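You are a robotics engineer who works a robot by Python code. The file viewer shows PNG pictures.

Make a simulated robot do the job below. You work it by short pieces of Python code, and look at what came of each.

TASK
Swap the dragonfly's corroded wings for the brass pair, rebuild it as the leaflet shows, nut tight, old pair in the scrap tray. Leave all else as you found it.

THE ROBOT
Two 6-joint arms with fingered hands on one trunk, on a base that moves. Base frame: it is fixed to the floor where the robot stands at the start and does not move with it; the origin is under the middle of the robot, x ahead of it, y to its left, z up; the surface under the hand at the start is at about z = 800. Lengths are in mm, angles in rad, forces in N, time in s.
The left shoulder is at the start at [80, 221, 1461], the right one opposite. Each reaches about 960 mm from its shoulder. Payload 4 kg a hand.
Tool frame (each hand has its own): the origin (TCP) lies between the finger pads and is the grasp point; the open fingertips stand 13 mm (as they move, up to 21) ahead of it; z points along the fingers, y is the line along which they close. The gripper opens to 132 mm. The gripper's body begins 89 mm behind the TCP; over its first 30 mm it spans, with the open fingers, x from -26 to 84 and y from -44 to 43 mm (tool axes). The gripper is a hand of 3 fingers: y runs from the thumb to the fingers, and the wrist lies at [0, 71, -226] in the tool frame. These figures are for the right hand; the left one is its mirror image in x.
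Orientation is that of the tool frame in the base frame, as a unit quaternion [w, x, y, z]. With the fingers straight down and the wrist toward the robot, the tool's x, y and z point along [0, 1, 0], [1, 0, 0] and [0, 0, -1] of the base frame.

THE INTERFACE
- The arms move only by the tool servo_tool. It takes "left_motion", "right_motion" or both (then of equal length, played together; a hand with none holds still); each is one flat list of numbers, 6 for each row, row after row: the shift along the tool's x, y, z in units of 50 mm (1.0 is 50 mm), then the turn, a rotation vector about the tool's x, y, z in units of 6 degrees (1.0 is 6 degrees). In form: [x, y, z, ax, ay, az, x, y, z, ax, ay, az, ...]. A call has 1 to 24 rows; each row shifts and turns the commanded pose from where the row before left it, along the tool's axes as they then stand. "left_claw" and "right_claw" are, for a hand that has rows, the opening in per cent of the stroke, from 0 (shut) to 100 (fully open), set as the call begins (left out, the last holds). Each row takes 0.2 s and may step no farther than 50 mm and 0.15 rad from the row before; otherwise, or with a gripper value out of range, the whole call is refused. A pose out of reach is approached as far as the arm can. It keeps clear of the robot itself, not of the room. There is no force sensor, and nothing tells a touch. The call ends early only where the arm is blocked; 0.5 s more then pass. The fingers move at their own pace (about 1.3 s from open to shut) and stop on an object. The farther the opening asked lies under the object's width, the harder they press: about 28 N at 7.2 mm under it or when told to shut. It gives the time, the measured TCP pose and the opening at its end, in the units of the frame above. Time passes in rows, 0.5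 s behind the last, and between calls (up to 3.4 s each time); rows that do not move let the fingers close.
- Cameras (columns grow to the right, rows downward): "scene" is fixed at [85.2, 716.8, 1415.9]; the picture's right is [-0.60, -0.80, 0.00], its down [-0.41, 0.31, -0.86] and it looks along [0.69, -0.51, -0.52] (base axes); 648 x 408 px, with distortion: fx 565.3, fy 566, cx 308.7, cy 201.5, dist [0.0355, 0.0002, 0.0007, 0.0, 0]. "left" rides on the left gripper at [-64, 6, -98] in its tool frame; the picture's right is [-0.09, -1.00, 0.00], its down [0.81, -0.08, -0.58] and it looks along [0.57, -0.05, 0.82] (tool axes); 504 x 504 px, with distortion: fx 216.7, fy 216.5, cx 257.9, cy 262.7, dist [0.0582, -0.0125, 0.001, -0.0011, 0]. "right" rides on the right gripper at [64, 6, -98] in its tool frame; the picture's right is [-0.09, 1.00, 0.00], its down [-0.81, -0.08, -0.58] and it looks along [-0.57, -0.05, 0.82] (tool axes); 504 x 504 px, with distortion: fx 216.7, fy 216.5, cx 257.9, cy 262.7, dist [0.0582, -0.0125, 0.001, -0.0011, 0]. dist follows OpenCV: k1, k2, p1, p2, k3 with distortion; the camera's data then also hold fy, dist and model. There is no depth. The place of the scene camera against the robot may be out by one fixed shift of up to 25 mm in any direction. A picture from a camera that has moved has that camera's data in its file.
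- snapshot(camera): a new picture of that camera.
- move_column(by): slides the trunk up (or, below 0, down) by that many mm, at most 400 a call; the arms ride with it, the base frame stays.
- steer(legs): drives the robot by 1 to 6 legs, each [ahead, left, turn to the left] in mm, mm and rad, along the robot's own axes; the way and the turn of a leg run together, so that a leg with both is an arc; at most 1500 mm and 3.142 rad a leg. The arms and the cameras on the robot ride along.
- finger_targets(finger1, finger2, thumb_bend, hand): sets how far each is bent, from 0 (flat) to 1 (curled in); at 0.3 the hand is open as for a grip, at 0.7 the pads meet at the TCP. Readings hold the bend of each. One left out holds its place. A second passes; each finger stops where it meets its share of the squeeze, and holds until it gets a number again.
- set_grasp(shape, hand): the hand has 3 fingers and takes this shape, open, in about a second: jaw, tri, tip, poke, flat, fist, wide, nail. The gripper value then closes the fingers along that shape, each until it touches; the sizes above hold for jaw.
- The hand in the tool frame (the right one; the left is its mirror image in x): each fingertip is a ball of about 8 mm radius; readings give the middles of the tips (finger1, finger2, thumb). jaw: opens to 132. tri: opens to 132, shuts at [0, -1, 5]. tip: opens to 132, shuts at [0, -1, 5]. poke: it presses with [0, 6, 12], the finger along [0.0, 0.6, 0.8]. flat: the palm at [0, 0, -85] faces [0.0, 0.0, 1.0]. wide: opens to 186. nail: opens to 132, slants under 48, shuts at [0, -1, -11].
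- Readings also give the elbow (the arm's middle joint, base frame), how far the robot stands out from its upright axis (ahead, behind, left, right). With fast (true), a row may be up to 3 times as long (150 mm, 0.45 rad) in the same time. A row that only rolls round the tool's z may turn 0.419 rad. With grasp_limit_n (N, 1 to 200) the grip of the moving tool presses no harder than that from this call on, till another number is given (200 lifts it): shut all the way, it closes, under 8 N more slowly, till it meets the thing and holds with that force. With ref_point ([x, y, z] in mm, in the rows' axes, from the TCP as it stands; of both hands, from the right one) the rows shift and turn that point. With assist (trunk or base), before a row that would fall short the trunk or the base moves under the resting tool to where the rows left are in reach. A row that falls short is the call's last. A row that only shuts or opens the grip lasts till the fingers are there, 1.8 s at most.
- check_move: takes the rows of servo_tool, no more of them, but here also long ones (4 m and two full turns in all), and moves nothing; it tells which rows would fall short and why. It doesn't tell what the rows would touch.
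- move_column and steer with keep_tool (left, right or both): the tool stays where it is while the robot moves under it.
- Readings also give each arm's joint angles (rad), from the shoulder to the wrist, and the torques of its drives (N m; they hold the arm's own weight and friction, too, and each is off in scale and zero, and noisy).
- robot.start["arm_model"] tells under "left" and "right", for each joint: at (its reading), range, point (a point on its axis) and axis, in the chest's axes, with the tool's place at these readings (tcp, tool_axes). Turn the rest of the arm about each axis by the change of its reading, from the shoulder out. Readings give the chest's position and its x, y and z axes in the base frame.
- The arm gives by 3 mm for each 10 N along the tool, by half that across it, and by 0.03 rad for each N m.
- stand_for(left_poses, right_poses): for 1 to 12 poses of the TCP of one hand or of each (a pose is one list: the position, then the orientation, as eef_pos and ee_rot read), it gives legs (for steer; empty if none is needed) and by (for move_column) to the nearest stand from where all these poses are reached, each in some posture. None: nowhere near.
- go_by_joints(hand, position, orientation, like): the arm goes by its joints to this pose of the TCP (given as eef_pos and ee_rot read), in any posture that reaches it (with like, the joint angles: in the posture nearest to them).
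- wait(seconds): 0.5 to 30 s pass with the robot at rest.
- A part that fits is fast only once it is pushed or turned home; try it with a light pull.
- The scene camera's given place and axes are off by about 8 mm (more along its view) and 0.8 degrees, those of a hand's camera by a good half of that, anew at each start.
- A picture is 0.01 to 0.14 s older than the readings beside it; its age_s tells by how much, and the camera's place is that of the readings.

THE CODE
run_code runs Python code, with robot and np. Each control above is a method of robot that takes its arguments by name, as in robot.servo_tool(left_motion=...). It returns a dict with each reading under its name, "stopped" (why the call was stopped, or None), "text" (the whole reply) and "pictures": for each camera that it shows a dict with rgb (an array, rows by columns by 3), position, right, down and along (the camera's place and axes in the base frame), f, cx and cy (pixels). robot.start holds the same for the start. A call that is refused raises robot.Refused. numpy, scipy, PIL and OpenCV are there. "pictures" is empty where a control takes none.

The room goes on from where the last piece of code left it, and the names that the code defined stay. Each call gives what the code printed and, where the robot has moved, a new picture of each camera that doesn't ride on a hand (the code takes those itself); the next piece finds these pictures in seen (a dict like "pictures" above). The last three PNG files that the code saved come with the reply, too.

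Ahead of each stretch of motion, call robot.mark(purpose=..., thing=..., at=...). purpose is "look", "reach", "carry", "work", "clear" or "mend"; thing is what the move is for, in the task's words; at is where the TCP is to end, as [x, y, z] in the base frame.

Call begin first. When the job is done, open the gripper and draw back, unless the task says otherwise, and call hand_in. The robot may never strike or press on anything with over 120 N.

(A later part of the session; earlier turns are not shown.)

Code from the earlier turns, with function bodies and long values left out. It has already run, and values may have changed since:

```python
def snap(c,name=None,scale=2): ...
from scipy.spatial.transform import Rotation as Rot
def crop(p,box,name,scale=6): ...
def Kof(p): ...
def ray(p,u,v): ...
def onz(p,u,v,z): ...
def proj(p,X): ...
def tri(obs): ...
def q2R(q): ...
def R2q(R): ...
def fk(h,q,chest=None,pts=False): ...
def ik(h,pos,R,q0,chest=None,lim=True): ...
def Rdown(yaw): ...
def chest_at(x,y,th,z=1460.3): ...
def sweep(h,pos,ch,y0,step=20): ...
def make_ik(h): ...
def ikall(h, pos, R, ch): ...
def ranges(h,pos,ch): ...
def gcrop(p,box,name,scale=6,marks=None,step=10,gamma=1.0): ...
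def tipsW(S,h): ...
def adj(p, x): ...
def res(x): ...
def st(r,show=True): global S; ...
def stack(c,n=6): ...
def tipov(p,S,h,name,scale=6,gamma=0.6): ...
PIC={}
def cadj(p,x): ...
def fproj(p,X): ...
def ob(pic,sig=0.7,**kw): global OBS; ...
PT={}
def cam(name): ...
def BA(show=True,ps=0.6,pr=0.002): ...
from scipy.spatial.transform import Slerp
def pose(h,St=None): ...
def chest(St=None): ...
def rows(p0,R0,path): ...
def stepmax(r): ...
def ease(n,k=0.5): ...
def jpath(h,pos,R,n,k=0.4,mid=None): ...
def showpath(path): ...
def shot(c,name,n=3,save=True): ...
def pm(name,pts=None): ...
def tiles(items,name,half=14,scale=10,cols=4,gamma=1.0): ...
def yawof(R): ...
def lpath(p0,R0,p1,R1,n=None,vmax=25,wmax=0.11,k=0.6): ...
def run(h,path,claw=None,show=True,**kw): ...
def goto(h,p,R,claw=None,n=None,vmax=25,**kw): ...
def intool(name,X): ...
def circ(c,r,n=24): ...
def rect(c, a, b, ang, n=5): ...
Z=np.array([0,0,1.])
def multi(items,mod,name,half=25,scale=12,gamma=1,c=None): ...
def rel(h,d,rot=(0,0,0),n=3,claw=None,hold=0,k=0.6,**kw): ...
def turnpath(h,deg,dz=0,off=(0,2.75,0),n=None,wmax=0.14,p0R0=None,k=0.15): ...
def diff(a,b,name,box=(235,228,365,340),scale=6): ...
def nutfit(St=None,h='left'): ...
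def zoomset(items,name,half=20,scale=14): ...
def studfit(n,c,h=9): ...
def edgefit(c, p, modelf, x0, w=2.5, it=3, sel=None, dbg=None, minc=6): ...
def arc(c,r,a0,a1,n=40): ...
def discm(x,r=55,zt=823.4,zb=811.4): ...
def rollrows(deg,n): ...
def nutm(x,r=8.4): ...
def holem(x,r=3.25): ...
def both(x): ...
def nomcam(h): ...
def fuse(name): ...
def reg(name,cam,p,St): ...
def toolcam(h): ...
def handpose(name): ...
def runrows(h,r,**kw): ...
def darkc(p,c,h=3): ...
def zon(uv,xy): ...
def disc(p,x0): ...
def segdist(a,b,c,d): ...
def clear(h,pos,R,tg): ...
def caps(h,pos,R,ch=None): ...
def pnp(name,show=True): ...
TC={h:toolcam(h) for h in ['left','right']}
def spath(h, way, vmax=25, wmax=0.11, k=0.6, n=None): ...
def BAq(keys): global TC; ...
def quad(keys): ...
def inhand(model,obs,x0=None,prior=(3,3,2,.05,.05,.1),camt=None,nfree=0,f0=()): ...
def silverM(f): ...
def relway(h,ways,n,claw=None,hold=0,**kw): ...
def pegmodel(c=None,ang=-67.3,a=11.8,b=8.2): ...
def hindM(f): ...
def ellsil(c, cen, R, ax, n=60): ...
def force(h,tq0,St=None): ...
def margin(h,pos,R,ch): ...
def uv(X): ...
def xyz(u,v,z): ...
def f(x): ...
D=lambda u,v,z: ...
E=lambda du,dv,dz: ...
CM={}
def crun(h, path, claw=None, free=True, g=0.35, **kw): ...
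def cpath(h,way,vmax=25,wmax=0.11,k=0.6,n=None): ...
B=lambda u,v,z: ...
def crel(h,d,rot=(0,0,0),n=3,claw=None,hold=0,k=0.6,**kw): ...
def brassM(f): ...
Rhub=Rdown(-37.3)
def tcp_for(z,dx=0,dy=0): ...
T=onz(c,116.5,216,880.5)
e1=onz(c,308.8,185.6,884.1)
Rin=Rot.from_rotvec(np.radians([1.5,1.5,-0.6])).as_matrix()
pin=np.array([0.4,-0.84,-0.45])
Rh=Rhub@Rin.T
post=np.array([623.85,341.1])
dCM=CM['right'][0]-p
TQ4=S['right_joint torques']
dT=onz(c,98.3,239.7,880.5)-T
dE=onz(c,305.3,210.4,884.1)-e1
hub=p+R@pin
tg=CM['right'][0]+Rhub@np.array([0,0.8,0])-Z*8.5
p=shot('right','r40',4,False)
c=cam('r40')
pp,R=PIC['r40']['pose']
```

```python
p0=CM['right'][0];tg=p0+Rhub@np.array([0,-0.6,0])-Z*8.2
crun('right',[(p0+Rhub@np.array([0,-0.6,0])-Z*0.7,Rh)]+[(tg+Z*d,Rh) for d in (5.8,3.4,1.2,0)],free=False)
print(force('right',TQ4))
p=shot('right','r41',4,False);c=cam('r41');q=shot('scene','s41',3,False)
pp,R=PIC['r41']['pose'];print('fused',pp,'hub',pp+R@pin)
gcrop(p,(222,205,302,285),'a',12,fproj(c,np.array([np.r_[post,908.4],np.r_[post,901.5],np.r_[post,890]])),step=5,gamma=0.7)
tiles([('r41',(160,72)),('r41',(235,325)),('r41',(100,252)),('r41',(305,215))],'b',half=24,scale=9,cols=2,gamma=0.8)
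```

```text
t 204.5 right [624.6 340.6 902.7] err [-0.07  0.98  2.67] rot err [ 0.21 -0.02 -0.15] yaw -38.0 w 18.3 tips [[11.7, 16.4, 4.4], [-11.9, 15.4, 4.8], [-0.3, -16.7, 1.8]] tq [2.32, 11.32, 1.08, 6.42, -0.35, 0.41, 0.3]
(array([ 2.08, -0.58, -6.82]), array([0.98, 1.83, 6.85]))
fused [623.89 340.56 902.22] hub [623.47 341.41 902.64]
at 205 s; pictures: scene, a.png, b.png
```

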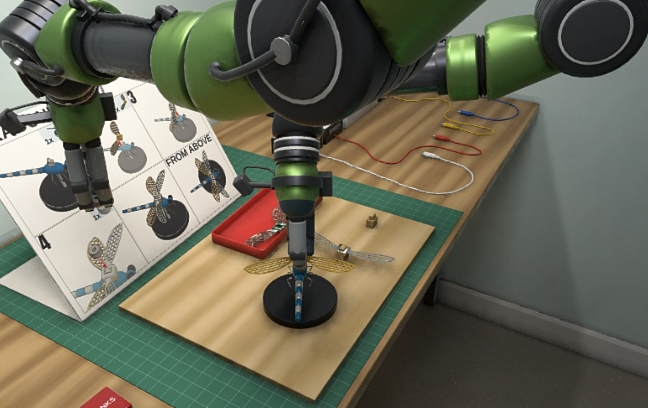

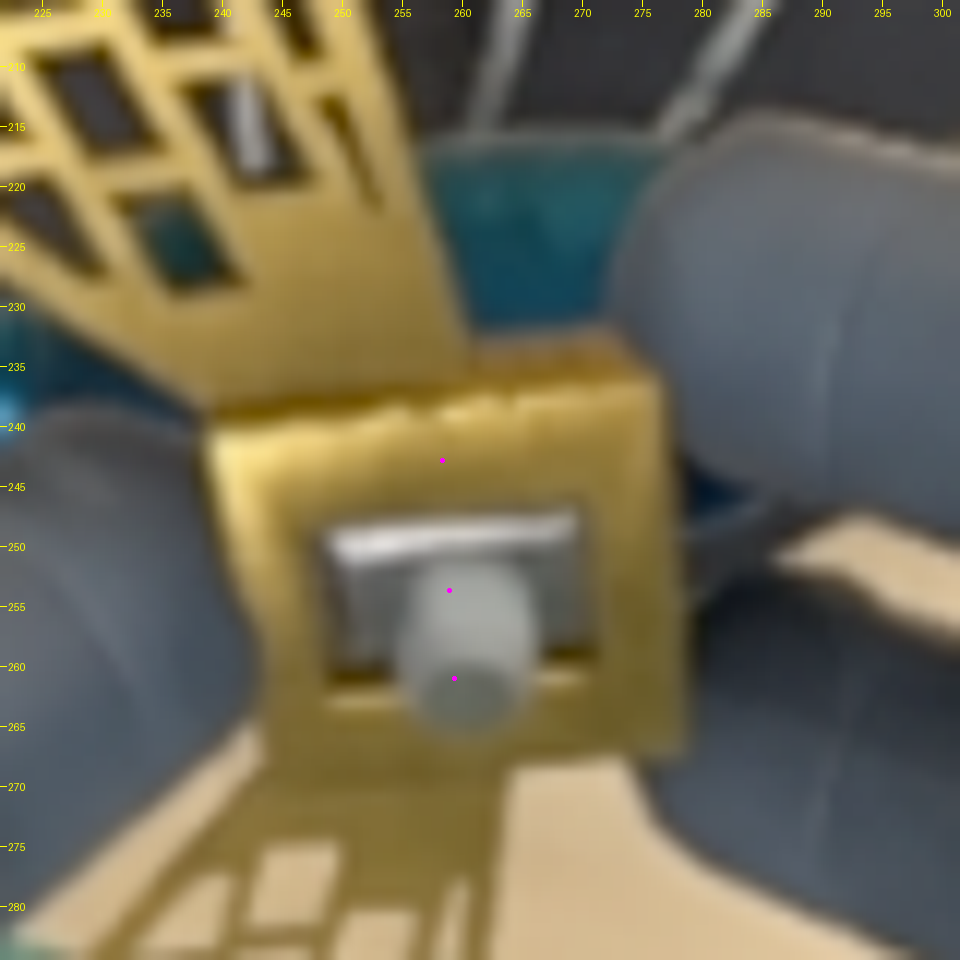

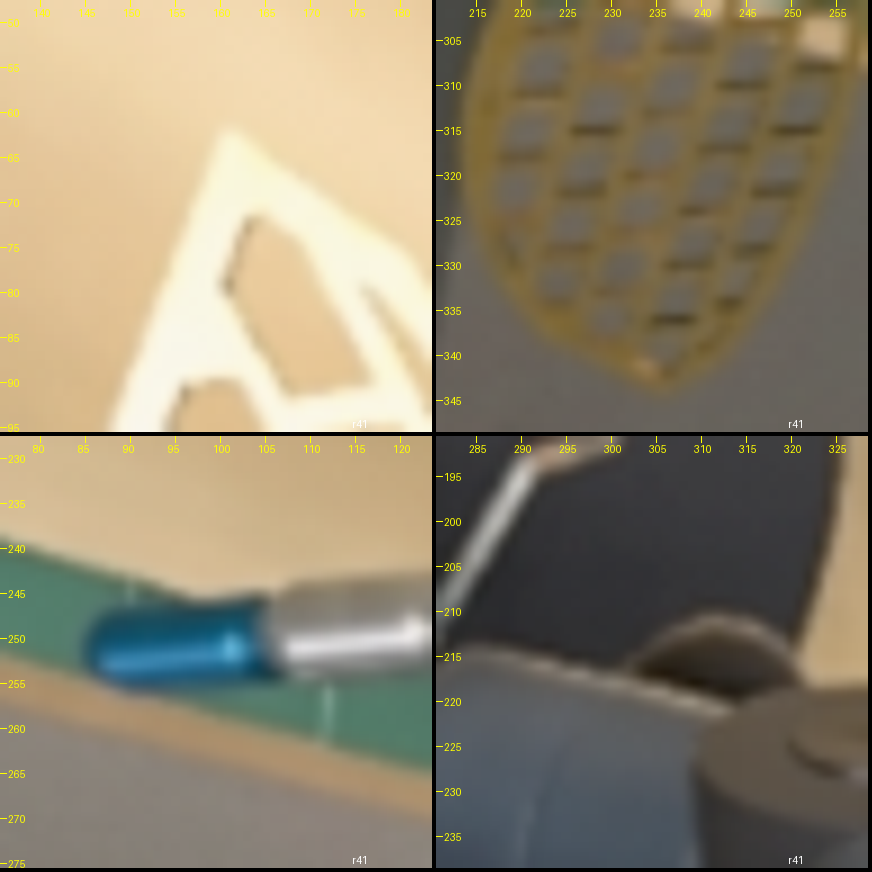

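```python
robot.mark(purpose='clear',thing='brass wings',at=[624.5,340,925])
p0=CM['right'][0]
crun('right',[(p0+Z*2.2,Rh)],free=False)
crun('right',[(p0+Z*2.6,Rh)]*2,claw=22,free=False)
p=shot('right','r42',4,False);c=cam('r42');q=shot('scene','s42',3,False)
pp,R=PIC['r42']['pose'];print('fused',pp)
gcrop(p,(222,205,302,285),'a',12,fproj(c,np.array([np.r_[post,908.4],np.r_[post,901.5],np.r_[post,890]])),step=5,gamma=0.7)
gcrop(p,(60,30,380,360),'b',3,None,step=20)
```

```text
t 205.0 right [624.8 340.6 902.9] err [0.13 0.98 0.67] rot err [ 0.21 -0.02 -0.15] yaw -38.0 w 17.8 tips [[12.3, 14.9, 5.8], [-11.9, 15.4, 4.8], [-0.3, -16.7, 1.8]] tq [1.39, 12.88, 0.27, 7.4, -0.31, 0.14, 0.55]
t 206.2 right [624.8 338.5 903.1] err [ 0.13 -1.12  0.47] rot err [ 0.05 -0.22  0.01] yaw -37.9 w 28.5 tips [[12.5, 22.3, 4.8], [-12.2, 21.5, 5.1], [0.4, -23.4, 4.0]] tq [1.7, 13.58, 0.29, 8.09, 0.23, -0.1, 0.53]
fused [624.66 339.47 902.54]
at 206 s; pictures: scene, a.png, b.png
```

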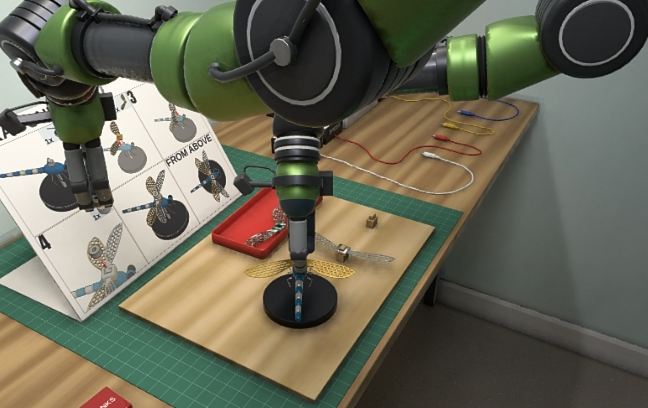

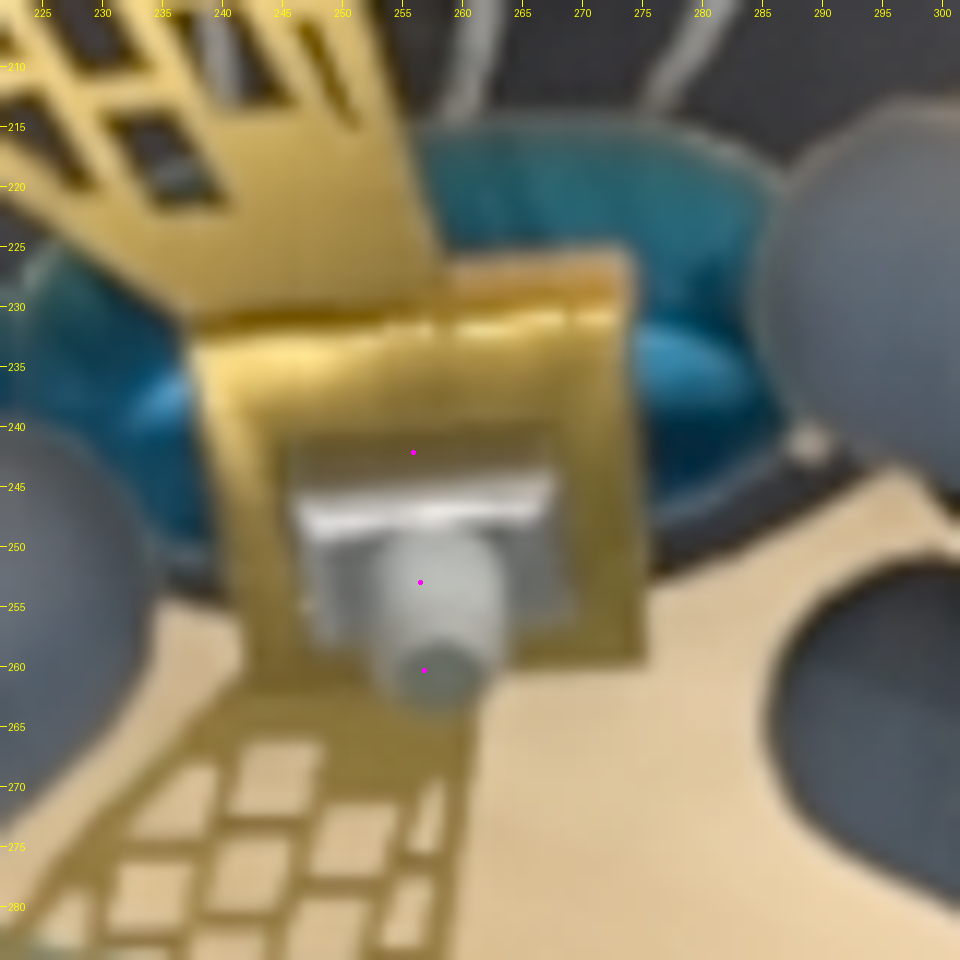

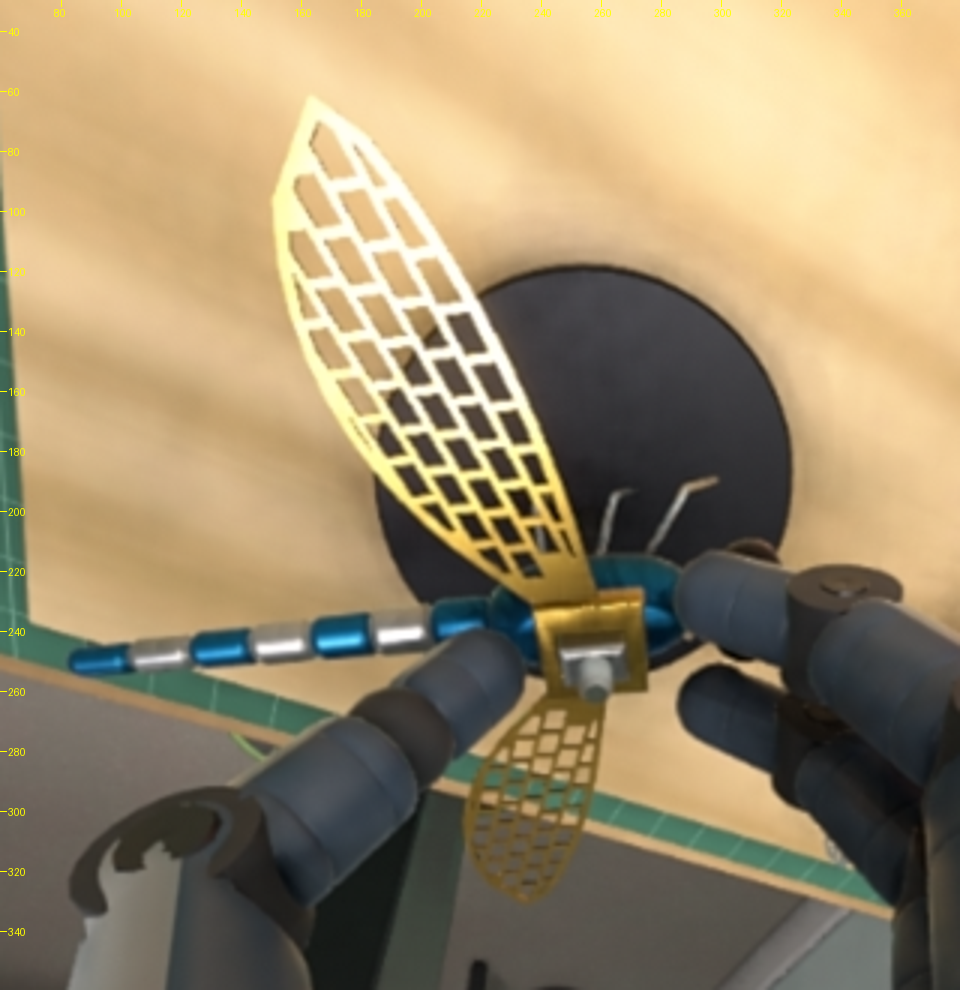

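```python
x=inhand(brassM,dict(F=(162.7,61.3),N=(235,331.2),A=(237.3,233),B=(273.3,230.4),C=(275.4,260),D=(241.8,261.5,1)),x0=[0,0,6,0,0,0.],prior=(30,30,30,.1,.1,.5))
pp,R=PIC['r42']['pose'];Rw=R@Rot.from_rotvec(x[3:6]).as_matrix();print('hub',pp+R@x[:3],yawof(Rw),Rw[:,2])
Rg=Rdown(-66.3);tg=np.array([PT['peg'][0]+0.3,PT['peg'][1]+0.2,860])
robot.mark(purpose='reach',thing='silver wings',at=[float(v) for v in tg-Z*25])
p0,R0=CM['right'];sl=Slerp([0,1],Rot.from_matrix([R0,Rg]))
path=cpath('right',[(p0+Z*14,R0),(np.array([633,318,932.]),sl(0.2).as_matrix()),(np.array([660,248,905.]),sl(0.8).as_matrix()),(tg+np.array([-0.5,1,12]),Rg),(tg,Rg)],n=16,k=0.5)
print(stepmax(rows(p0,R0,path)));print(np.array([a for a,b in path]).round(0))
```

```text
pos [ 1.45 -1.46  6.07] rot [-0.18  1.79 -0.45] free [] sd [0.2  0.14 0.35] [1.3  0.38 0.18] res 1.1
hub [624.46 341.28 896.4 ] -37.46814568512518 [ 0.03 -0.01 -1.  ]
(np.float64(18.01248197436575), np.float64(0.060278262980933646))
[[625. 340. 908.]
 [625. 340. 914.]
 [625. 338. 921.]
 [628. 330. 928.]
 [633. 319. 932.]
 [637. 307. 931.]
 [643. 293. 927.]
 [649. 277. 921.]
 [655. 262. 913.]
 [659. 249. 906.]
 [663. 239. 898.]
 [667. 230. 888.]
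 [669. 224. 878.]
 [670. 222. 871.]
 [670. 222. 865.]
 [670. 221. 860.]]
at 206 s; pictures: none, as the robot has not moved
```

```python
crun('right',path)
p=shot('right','r43',4,False);q=shot('scene','s43',3,False)
gcrop(p,(0,0,504,504),'a',2,None,step=50)
tiles([('r43',(259,235)),('r43',(310,68)),('r43',(290,310))],'b',half=26,scale=9,cols=2)
```

```text
t 209.9 right [669.7 220.4 858.7] err [-0.44 -0.98 -1.3 ] rot err [-0.22 -0.05  0.2 ] yaw -66.1 w 28.5 tips [[12.5, 22.3, 4.8], [-12.2, 21.5, 5.1], [0.4, -23.4, 4.0]] tq [1.23, 11.82, 0.74, 7.65, 0.43, -0.08, 0.42]
at 210 s; pictures: scene, a.png, b.png
```

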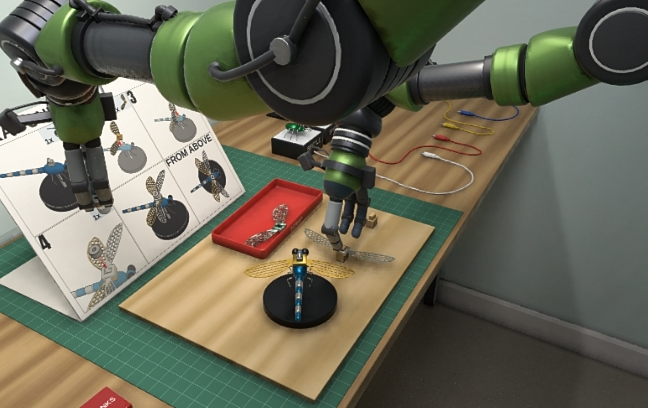

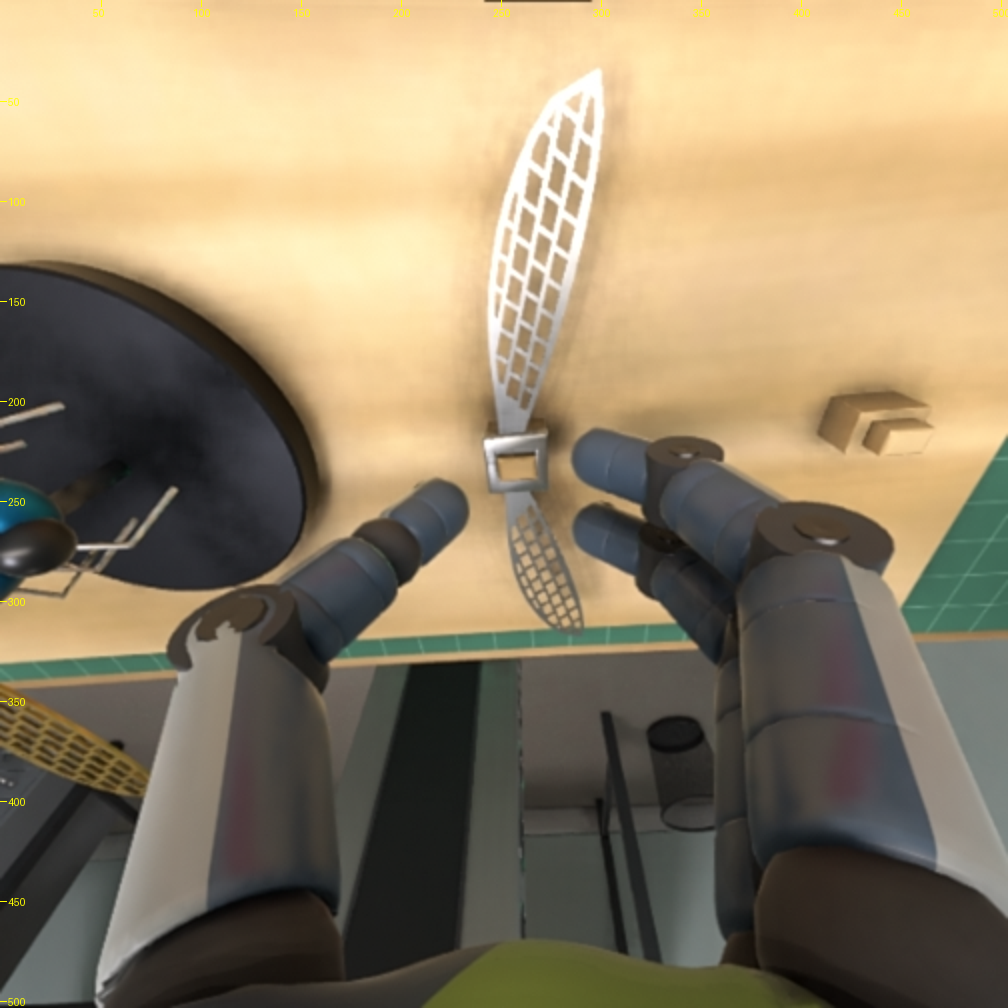

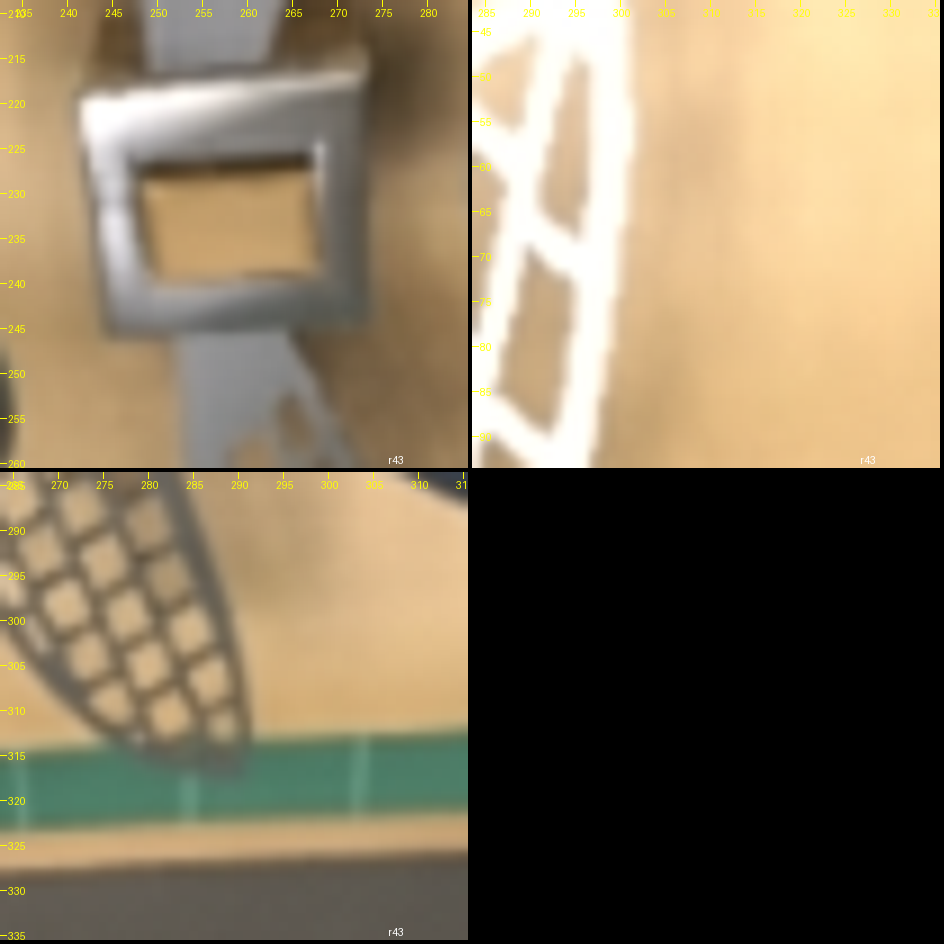

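```python
x=inhand(silverM,dict(F=(299.5,33.5,1),N=(290.5,317.5),A=(241.3,218.7),B=(272.7,216.3),C=(273.5,244.5),D=(244.3,246)),x0=[0,0,25,0,0,0.],prior=(30,30,30,.02,.02,.5))
pp,R=PIC['r43']['pose'];Rw=R@Rot.from_rotvec(x[3:6]).as_matrix();print('hub',pp+R@x[:3],yawof(Rw),Rw[:,2],'fused',pp,'CM',CM['right'][0])
crel('right',(x[0]+0.2,x[1],x[2]-1.3),rot=(0,0,np.degrees(x[5])-0.7),n=5)
TQ3=S['right_joint torques']
p=shot('right','r44',4,False)
tiles([('r44',(258,253)),('r44',(303,25)),('r44',(292,330))],'a',half=25,scale=9,cols=2)
gcrop(p,(160,0,380,360),'b',3,None,step=20)
```

```text
pos [ 1.   -0.88 25.73] rot [0.24 0.2  1.43] free [] sd [0.22 0.14 0.44] [0.98 0.37 0.19] res 0.6
hub [669.92 221.91 833.07] -67.49773242570033 [ 0. -0. -1.] fused [669.3  220.83 858.8 ] CM [669.99 221.03 859.55]
t 211.2 right [670.  221.3 834.2] err [-0.74 -0.99 -0.92] rot err [-0.39  0.04  0.03] yaw -66.9 w 28.5 tips [[12.5, 22.3, 4.8], [-12.2, 21.5, 5.1], [0.4, -23.4, 4.0]] tq [0.7, 11.52, 0.94, 7.66, 0.47, -0.09, 0.49]
at 211 s; pictures: scene, a.png, b.png
```

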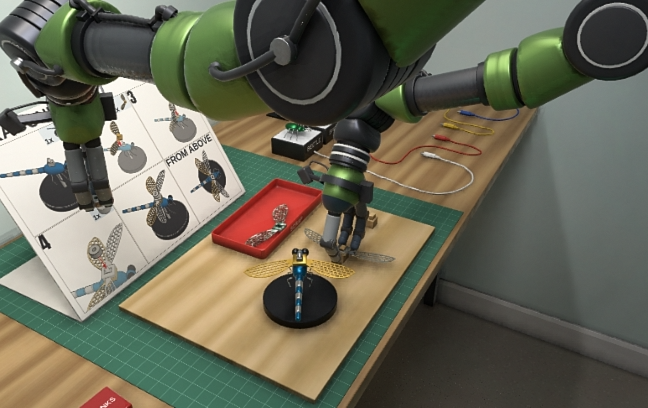

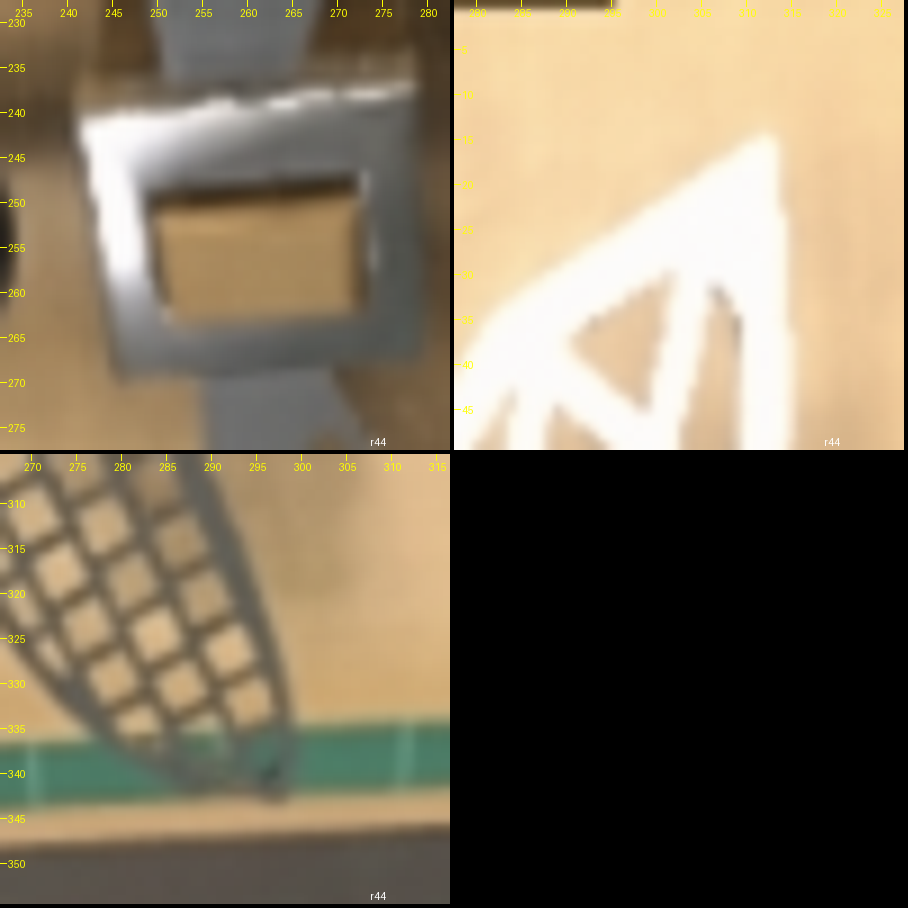

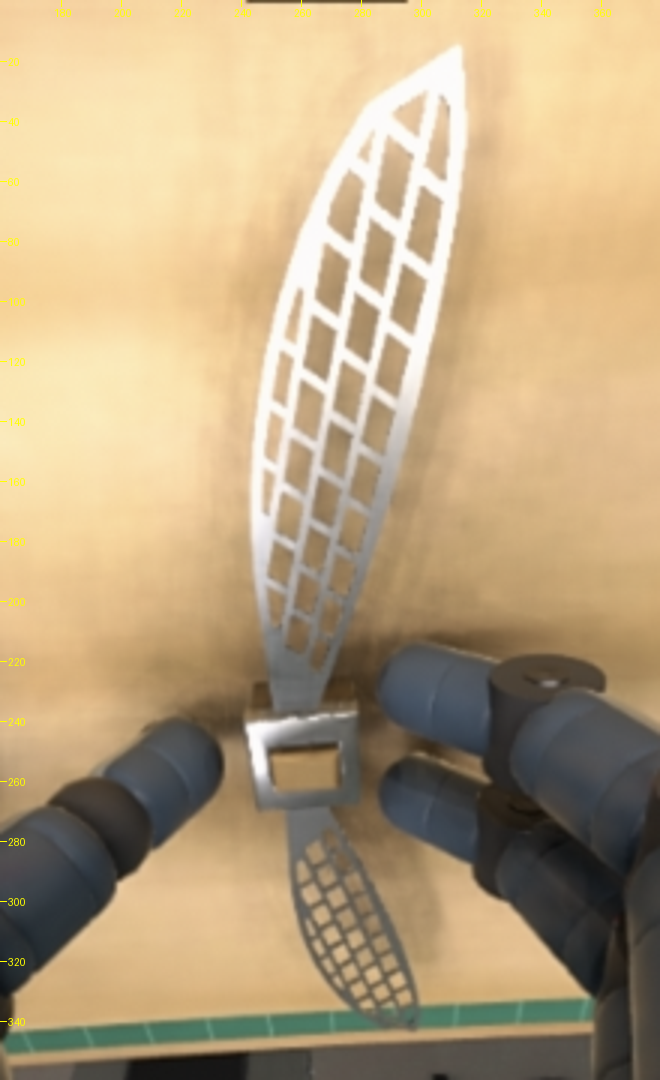

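```python
x=inhand(silverM,dict(F=(312.7,14.3),N=(298,343.3),A=(241,240.7),B=(278.3,237),C=(279.5,267.6),D=(245,270)),x0=[0,0,1,0,0,0.],prior=(30,30,30,.02,.02,.5))
if abs(x[0])<1 and abs(x[1])<1.3 and -0.5<x[2]<2:
    crun('right',[tuple(CM['right'])]*2,claw=0,grasp_limit_n=12,free=False)
    p=shot('right','r45',4,False)
    tiles([('r45',(258,253)),('r45',(303,25)),('r45',(292,330))],'a',half=25,scale=9,cols=2)
    print(force('right',TQ3))
```

```text
pos [-0.09  0.62  0.53] rot [0.89 0.35 0.55] free [] sd [0.16 0.12 0.26] [0.88 0.28 0.12] res 0.7
t 212.5 right [670.  221.2 834.2] err [-0.48 -0.75 -0.6 ] rot err [-0.14  0.05 -0.09] yaw -67.0 w 15.6 tips [[12.3, 16.0, 5.1], [-12.2, 16.0, 5.2], [0.0, -15.0, 4.2]] tq [1.05, 11.73, 0.62, 7.91, 0.51, -0.17, 0.51]
(array([-0.19, -0.44,  1.4 ]), array([-0.35,  0.33, -1.39]))
at 213 s; pictures: scene, a.png
```

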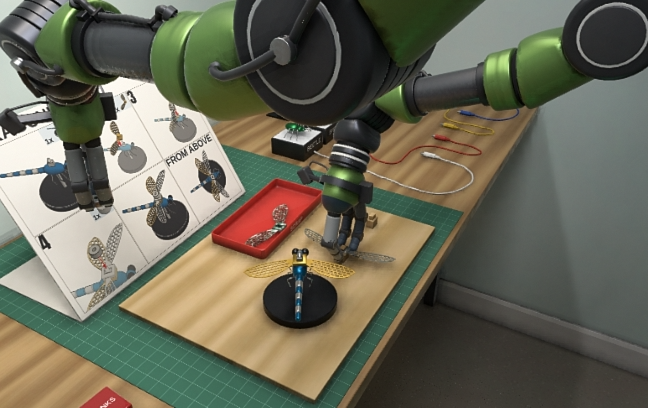

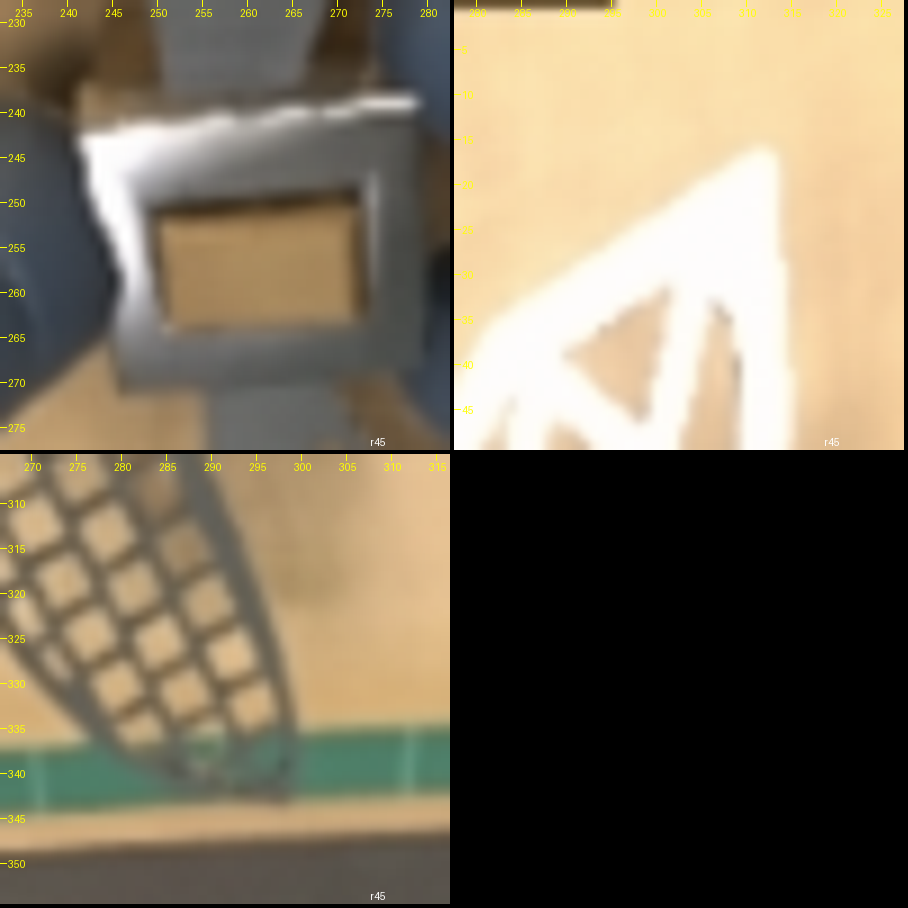

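```python
robot.mark(purpose='carry',thing='silver wings',at=[624.2,341.0,903.0])
crel('right',(0,0,-20),n=4,k=0.8)
p=shot('right','r46',2,False)
d=np.abs(PIC['r46']['p']['rgb'][236:272,240:280].astype(float)-PIC['r45']['p']['rgb'][236:272,240:280]).mean();print(d,S['right_width'])
if 13<S['right_width']<21:
    Rin=Rot.from_rotvec(np.radians([0.8,0.3,0.5])).as_matrix();pin=np.array([-0.5,0.6,0.0]);Rh=Rhub@Rin.T
    tg=tcp_for(938,-6,15)
    for X in [np.r_[post,908.4],np.r_[post,901.5],np.r_[post,896]]: print(fproj(TC['right'],Rh.T@(X-tg)))
    p0,R0=CM['right'];sl=Slerp([0,1],Rot.from_matrix([R0,Rh]))
    path=cpath('right',[(np.array([666,232,900.]),sl(0.15).as_matrix()),(np.array([648,282,938.]),sl(0.65).as_matrix()),(tg,Rh)],n=12,k=0.8)
    print(stepmax(rows(p0,R0,path)))
    crun('right',path)
    p=shot('right','r47',4,False);c=cam('r47')
    gcrop(p,(0,0,504,504),'a',2,None,step=50)
    gcrop(p,(200,175,300,285),'b',9,fproj(c,np.array([np.r_[post,908.4],np.r_[post,901.5],np.r_[post,896]])),step=5,gamma=0.8)
    tiles([('r47',(303,25)),('r47',(292,330))],'c',half=25,scale=9,cols=2)
```

```text
t 213.8 right [672.3 221.  855.7] err [ 1.82 -1.02  0.91] rot err [-0.14  0.05 -0.09] yaw -67.0 w 15.3 tips [[12.3, 16.0, 5.1], [-12.2, 16.0, 5.2], [0.0, -15.0, 4.2]] tq [1.13, 9.77, 1.15, 8.57, 0.29, -0.2, 0.54]
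16.19074074074074 15.3
[[235.66 224.41]]
[[236.38 219.96]]
[[236.9  216.64]]
(np.float64(21.637954731773746), np.float64(0.07852551955624355))
t 216.6 right [631.8 328.5 938.7] err [-0.17  0.5   0.71] rot err [-0.05 -0.06 -0.12] yaw -36.9 w 15.3 tips [[12.3, 16.0, 5.1], [-12.2, 16.0, 5.2], [0.0, -15.0, 4.2]] tq [0.89, 12.77, 0.68, 8.08, 0.42, -0.21, 0.47]
at 217 s; pictures: scene, a.png, b.png, c.png
```

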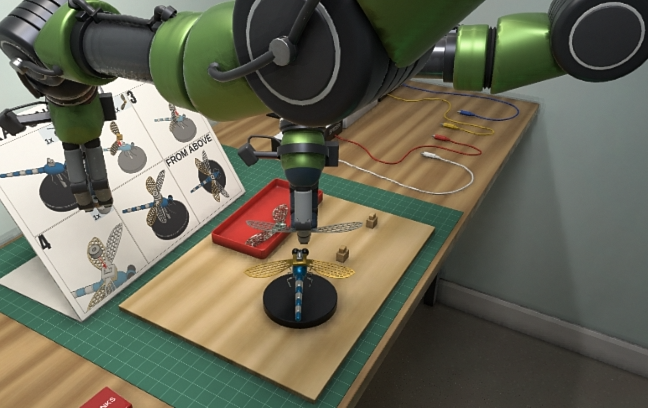

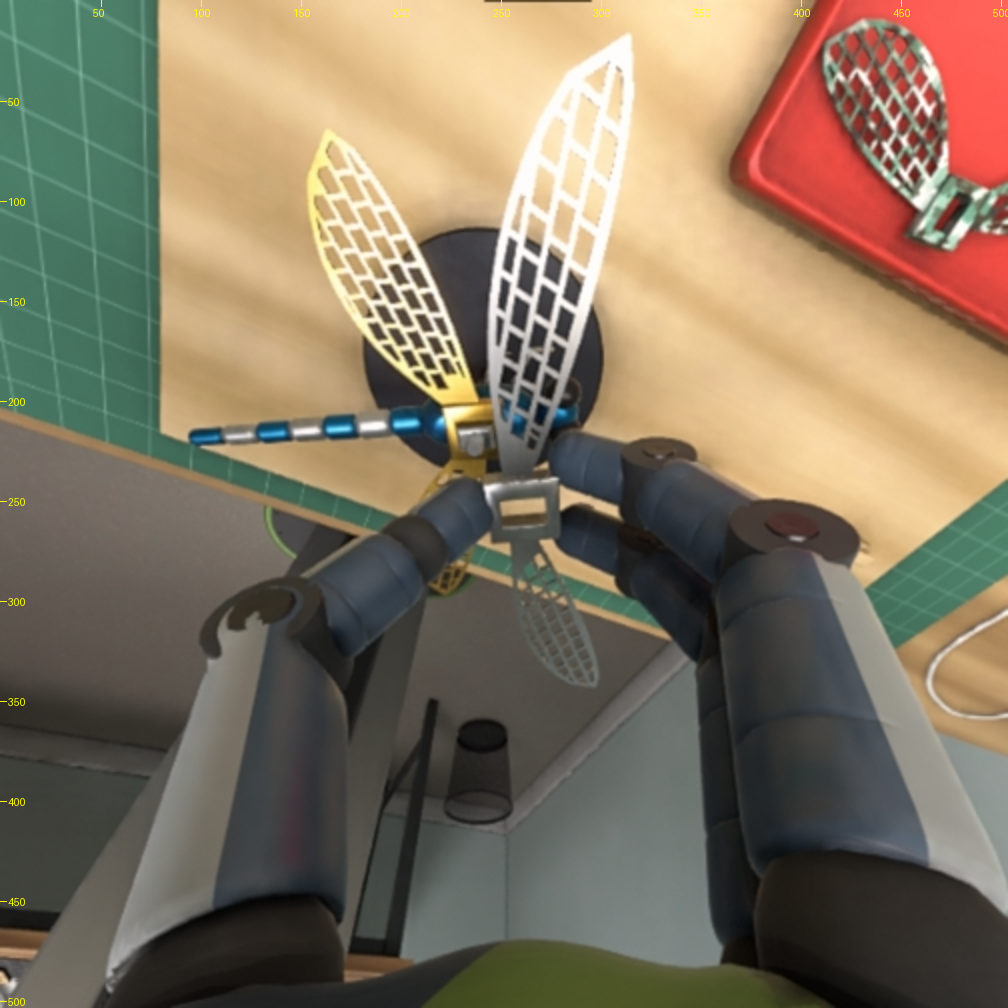

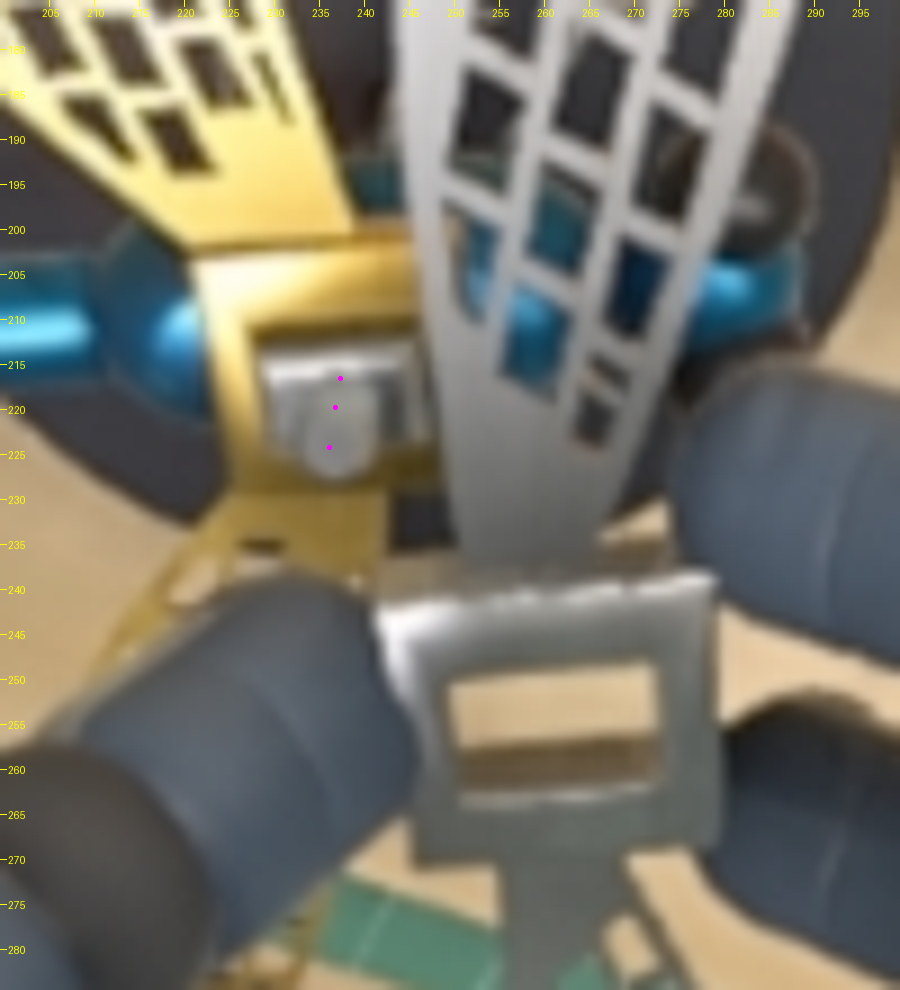

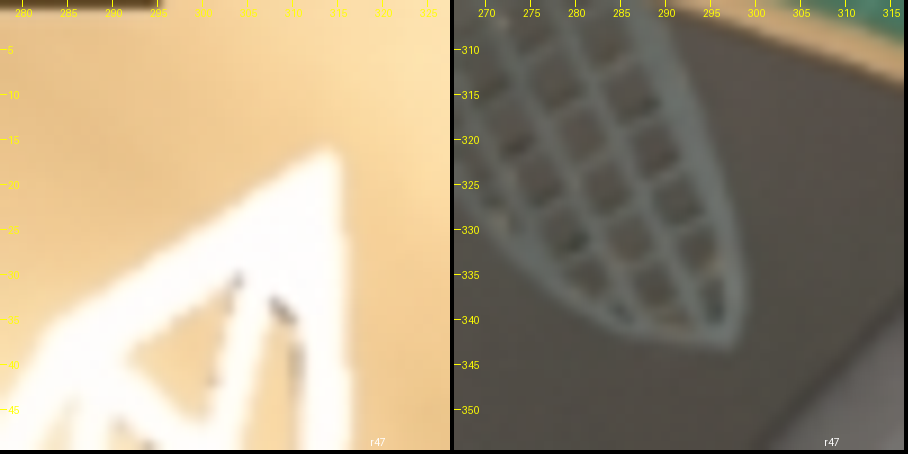

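```python
xs=inhand(silverM,dict(F=(314.3,15.5),N=(297.7,343.2),A=(241,241.7),B=(279,238.4),C=(279.6,268.3,1),D=(245.2,271.2),a=(249,250.3,.7),b=(272.2,248,.7),c2=(272.7,256,.7),d2=(250.6,257.8,.7),d=(250.5,264,.7),c=(273.3,261.7,.7)),x0=[0,0,0,0,0,0.],prior=(30,30,30,.05,.05,.5))
pp,R=PIC['r47']['pose'];sd=onz(c,236.6,224.7,908.4);print('stud',sd,'(r38: 623.56 340.92)','fused',pp,'CM',CM['right'][0])
Rin=Rot.from_rotvec(xs[3:6]).as_matrix();pin=xs[:3].copy();Rh=Rhub@Rin.T
post2=post.copy();post=np.array([623.85,341.1])+(sd[:2]-[623.56,340.92]);print(post)
dCM=CM['right'][0]-pp;print(dCM)
crun('right',cpath('right',[(tcp_for(926,-0.7,2)+dCM,Rh),(tcp_for(916.5)+dCM,Rh)],n=6,k=0.8))
TQ4=S['right_joint torques']
p=shot('right','r48',4,False);c=cam('r48')
pp,R=PIC['r48']['pose'];hub=pp+R@pin;print('hub',hub,'off (hub frame)',Rhub.T@(hub-np.r_[post,hub[2]]), 'yaw',yawof(R@Rin),(R@Rin)[:,2])
gcrop(p,(222,205,302,285),'a',12,fproj(c,np.array([np.r_[post,908.4],np.r_[post,901.5],np.r_[post,896]])),step=5,gamma=0.8)
tiles([('r47',(164,70)),('r47',(100,218)),('r48',(167,74)),('r48',(103,240))],'b',half=20,scale=10,cols=2)
```

```text
pos [-0.51  0.77 -0.21] rot [2.13 0.76 0.71] free [] sd [0.17 0.11 0.26] [1.07 0.3  0.13] res 1.1
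stud [623.84 340.66 908.4 ] (r38: 623.56 340.92) fused [631.76 328.24 938.48] CM [631.91 328.17 938.24]
[624.13 340.84]
[ 0.15 -0.06 -0.25]
t 218.2 right [623.9 342.2 916. ] err [-0.08  0.57 -0.01] rot err [ 0.4  -0.14  0.19] yaw -36.4 w 15.3 tips [[12.3, 16.0, 5.1], [-12.2, 16.0, 5.2], [0.0, -15.0, 4.2]] tq [1.53, 14.36, 0.54, 8.68, 0.3, -0.05, 0.44]
hub [623.98 341.5  915.42] off (hub frame) [ 0.44 -0.53  0.  ] yaw -37.10814815128476 [ 0.    0.01 -1.  ]
at 218 s; pictures: scene, a.png, b.png
```

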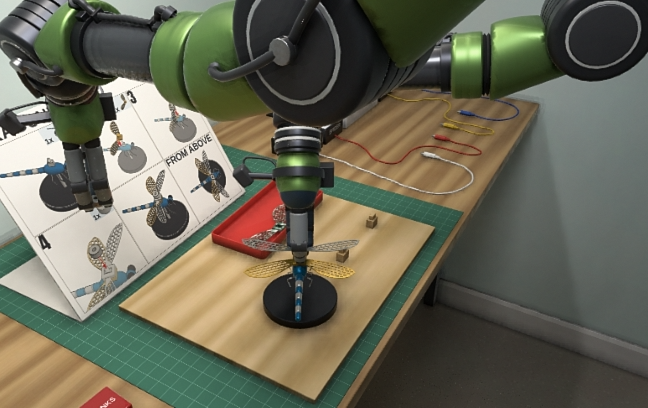

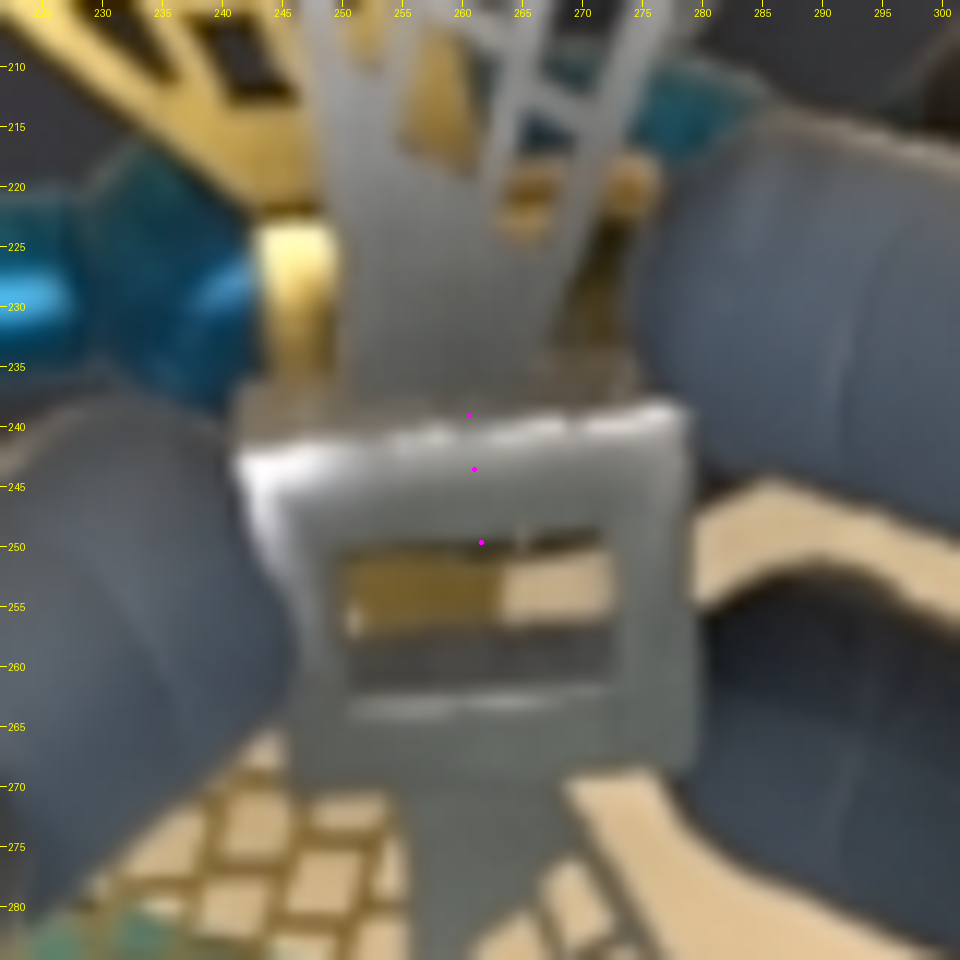

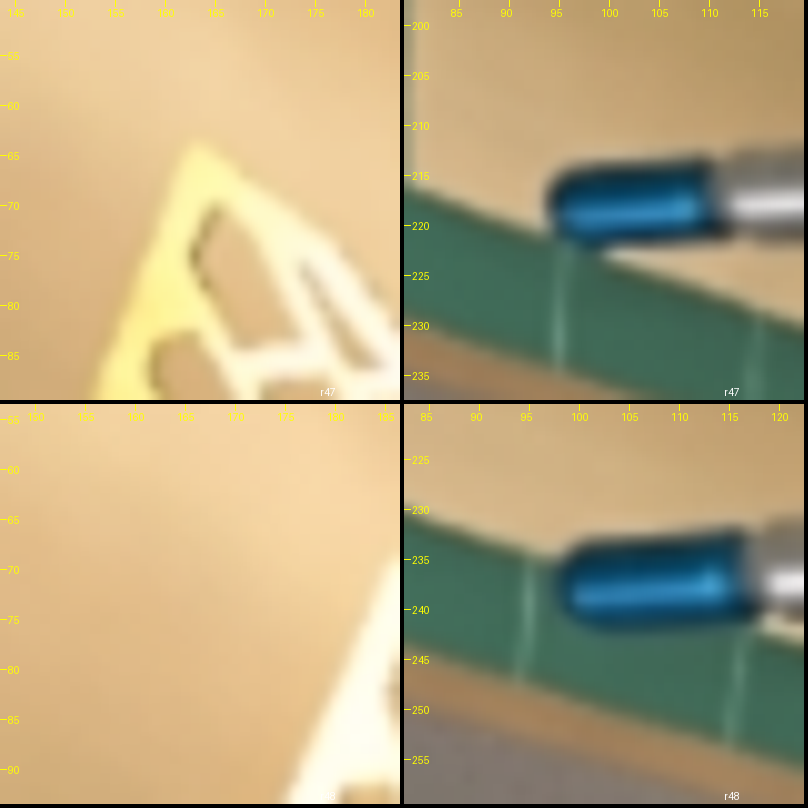

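```python
print('A brass',Rhub.T@(onz(c,242.7,223,896.3)-np.r_[post,896.3]),Rhub.T@(onz(cam('r47'),220.7,202.7,896.3)-np.r_[post,896.3]))
tg=CM['right'][0]+Rhub@np.array([0,0.4,0])-Z*8
crun('right',cpath('right',[(tg,Rh)],n=4),free=False)
print(force('right',TQ4))
p=shot('right','r49',4,False);c=cam('r49')
pp,R=PIC['r49']['pose'];print('fused',pp,'hub',pp+R@pin)
gcrop(p,(222,205,302,285),'a',12,fproj(c,np.array([np.r_[post,908.4],np.r_[post,901.5],np.r_[post,896]])),step=5,gamma=0.7)
```

```text
A brass [11.85 -9.7   0.  ] [10.68 -9.84  0.  ]
t 219.3 right [623.7 343.1 907.2] err [-0.57  1.51 -0.8 ] rot err [-0.11  0.37  0.22] yaw -36.3 w 15.3 tips [[12.3, 16.0, 5.1], [-12.2, 16.0, 5.2], [0.0, -15.0, 4.2]] tq [1.05, 13.1, 0.35, 8.42, 0.41, -0.01, 0.41]
(array([-0.59,  0.77, -1.77]), array([ 0.3 , -0.99,  1.73]))
fused [622.97 343.16 907.11] hub [623.28 342.3  907.36]
at 219 s; pictures: scene, a.png
```

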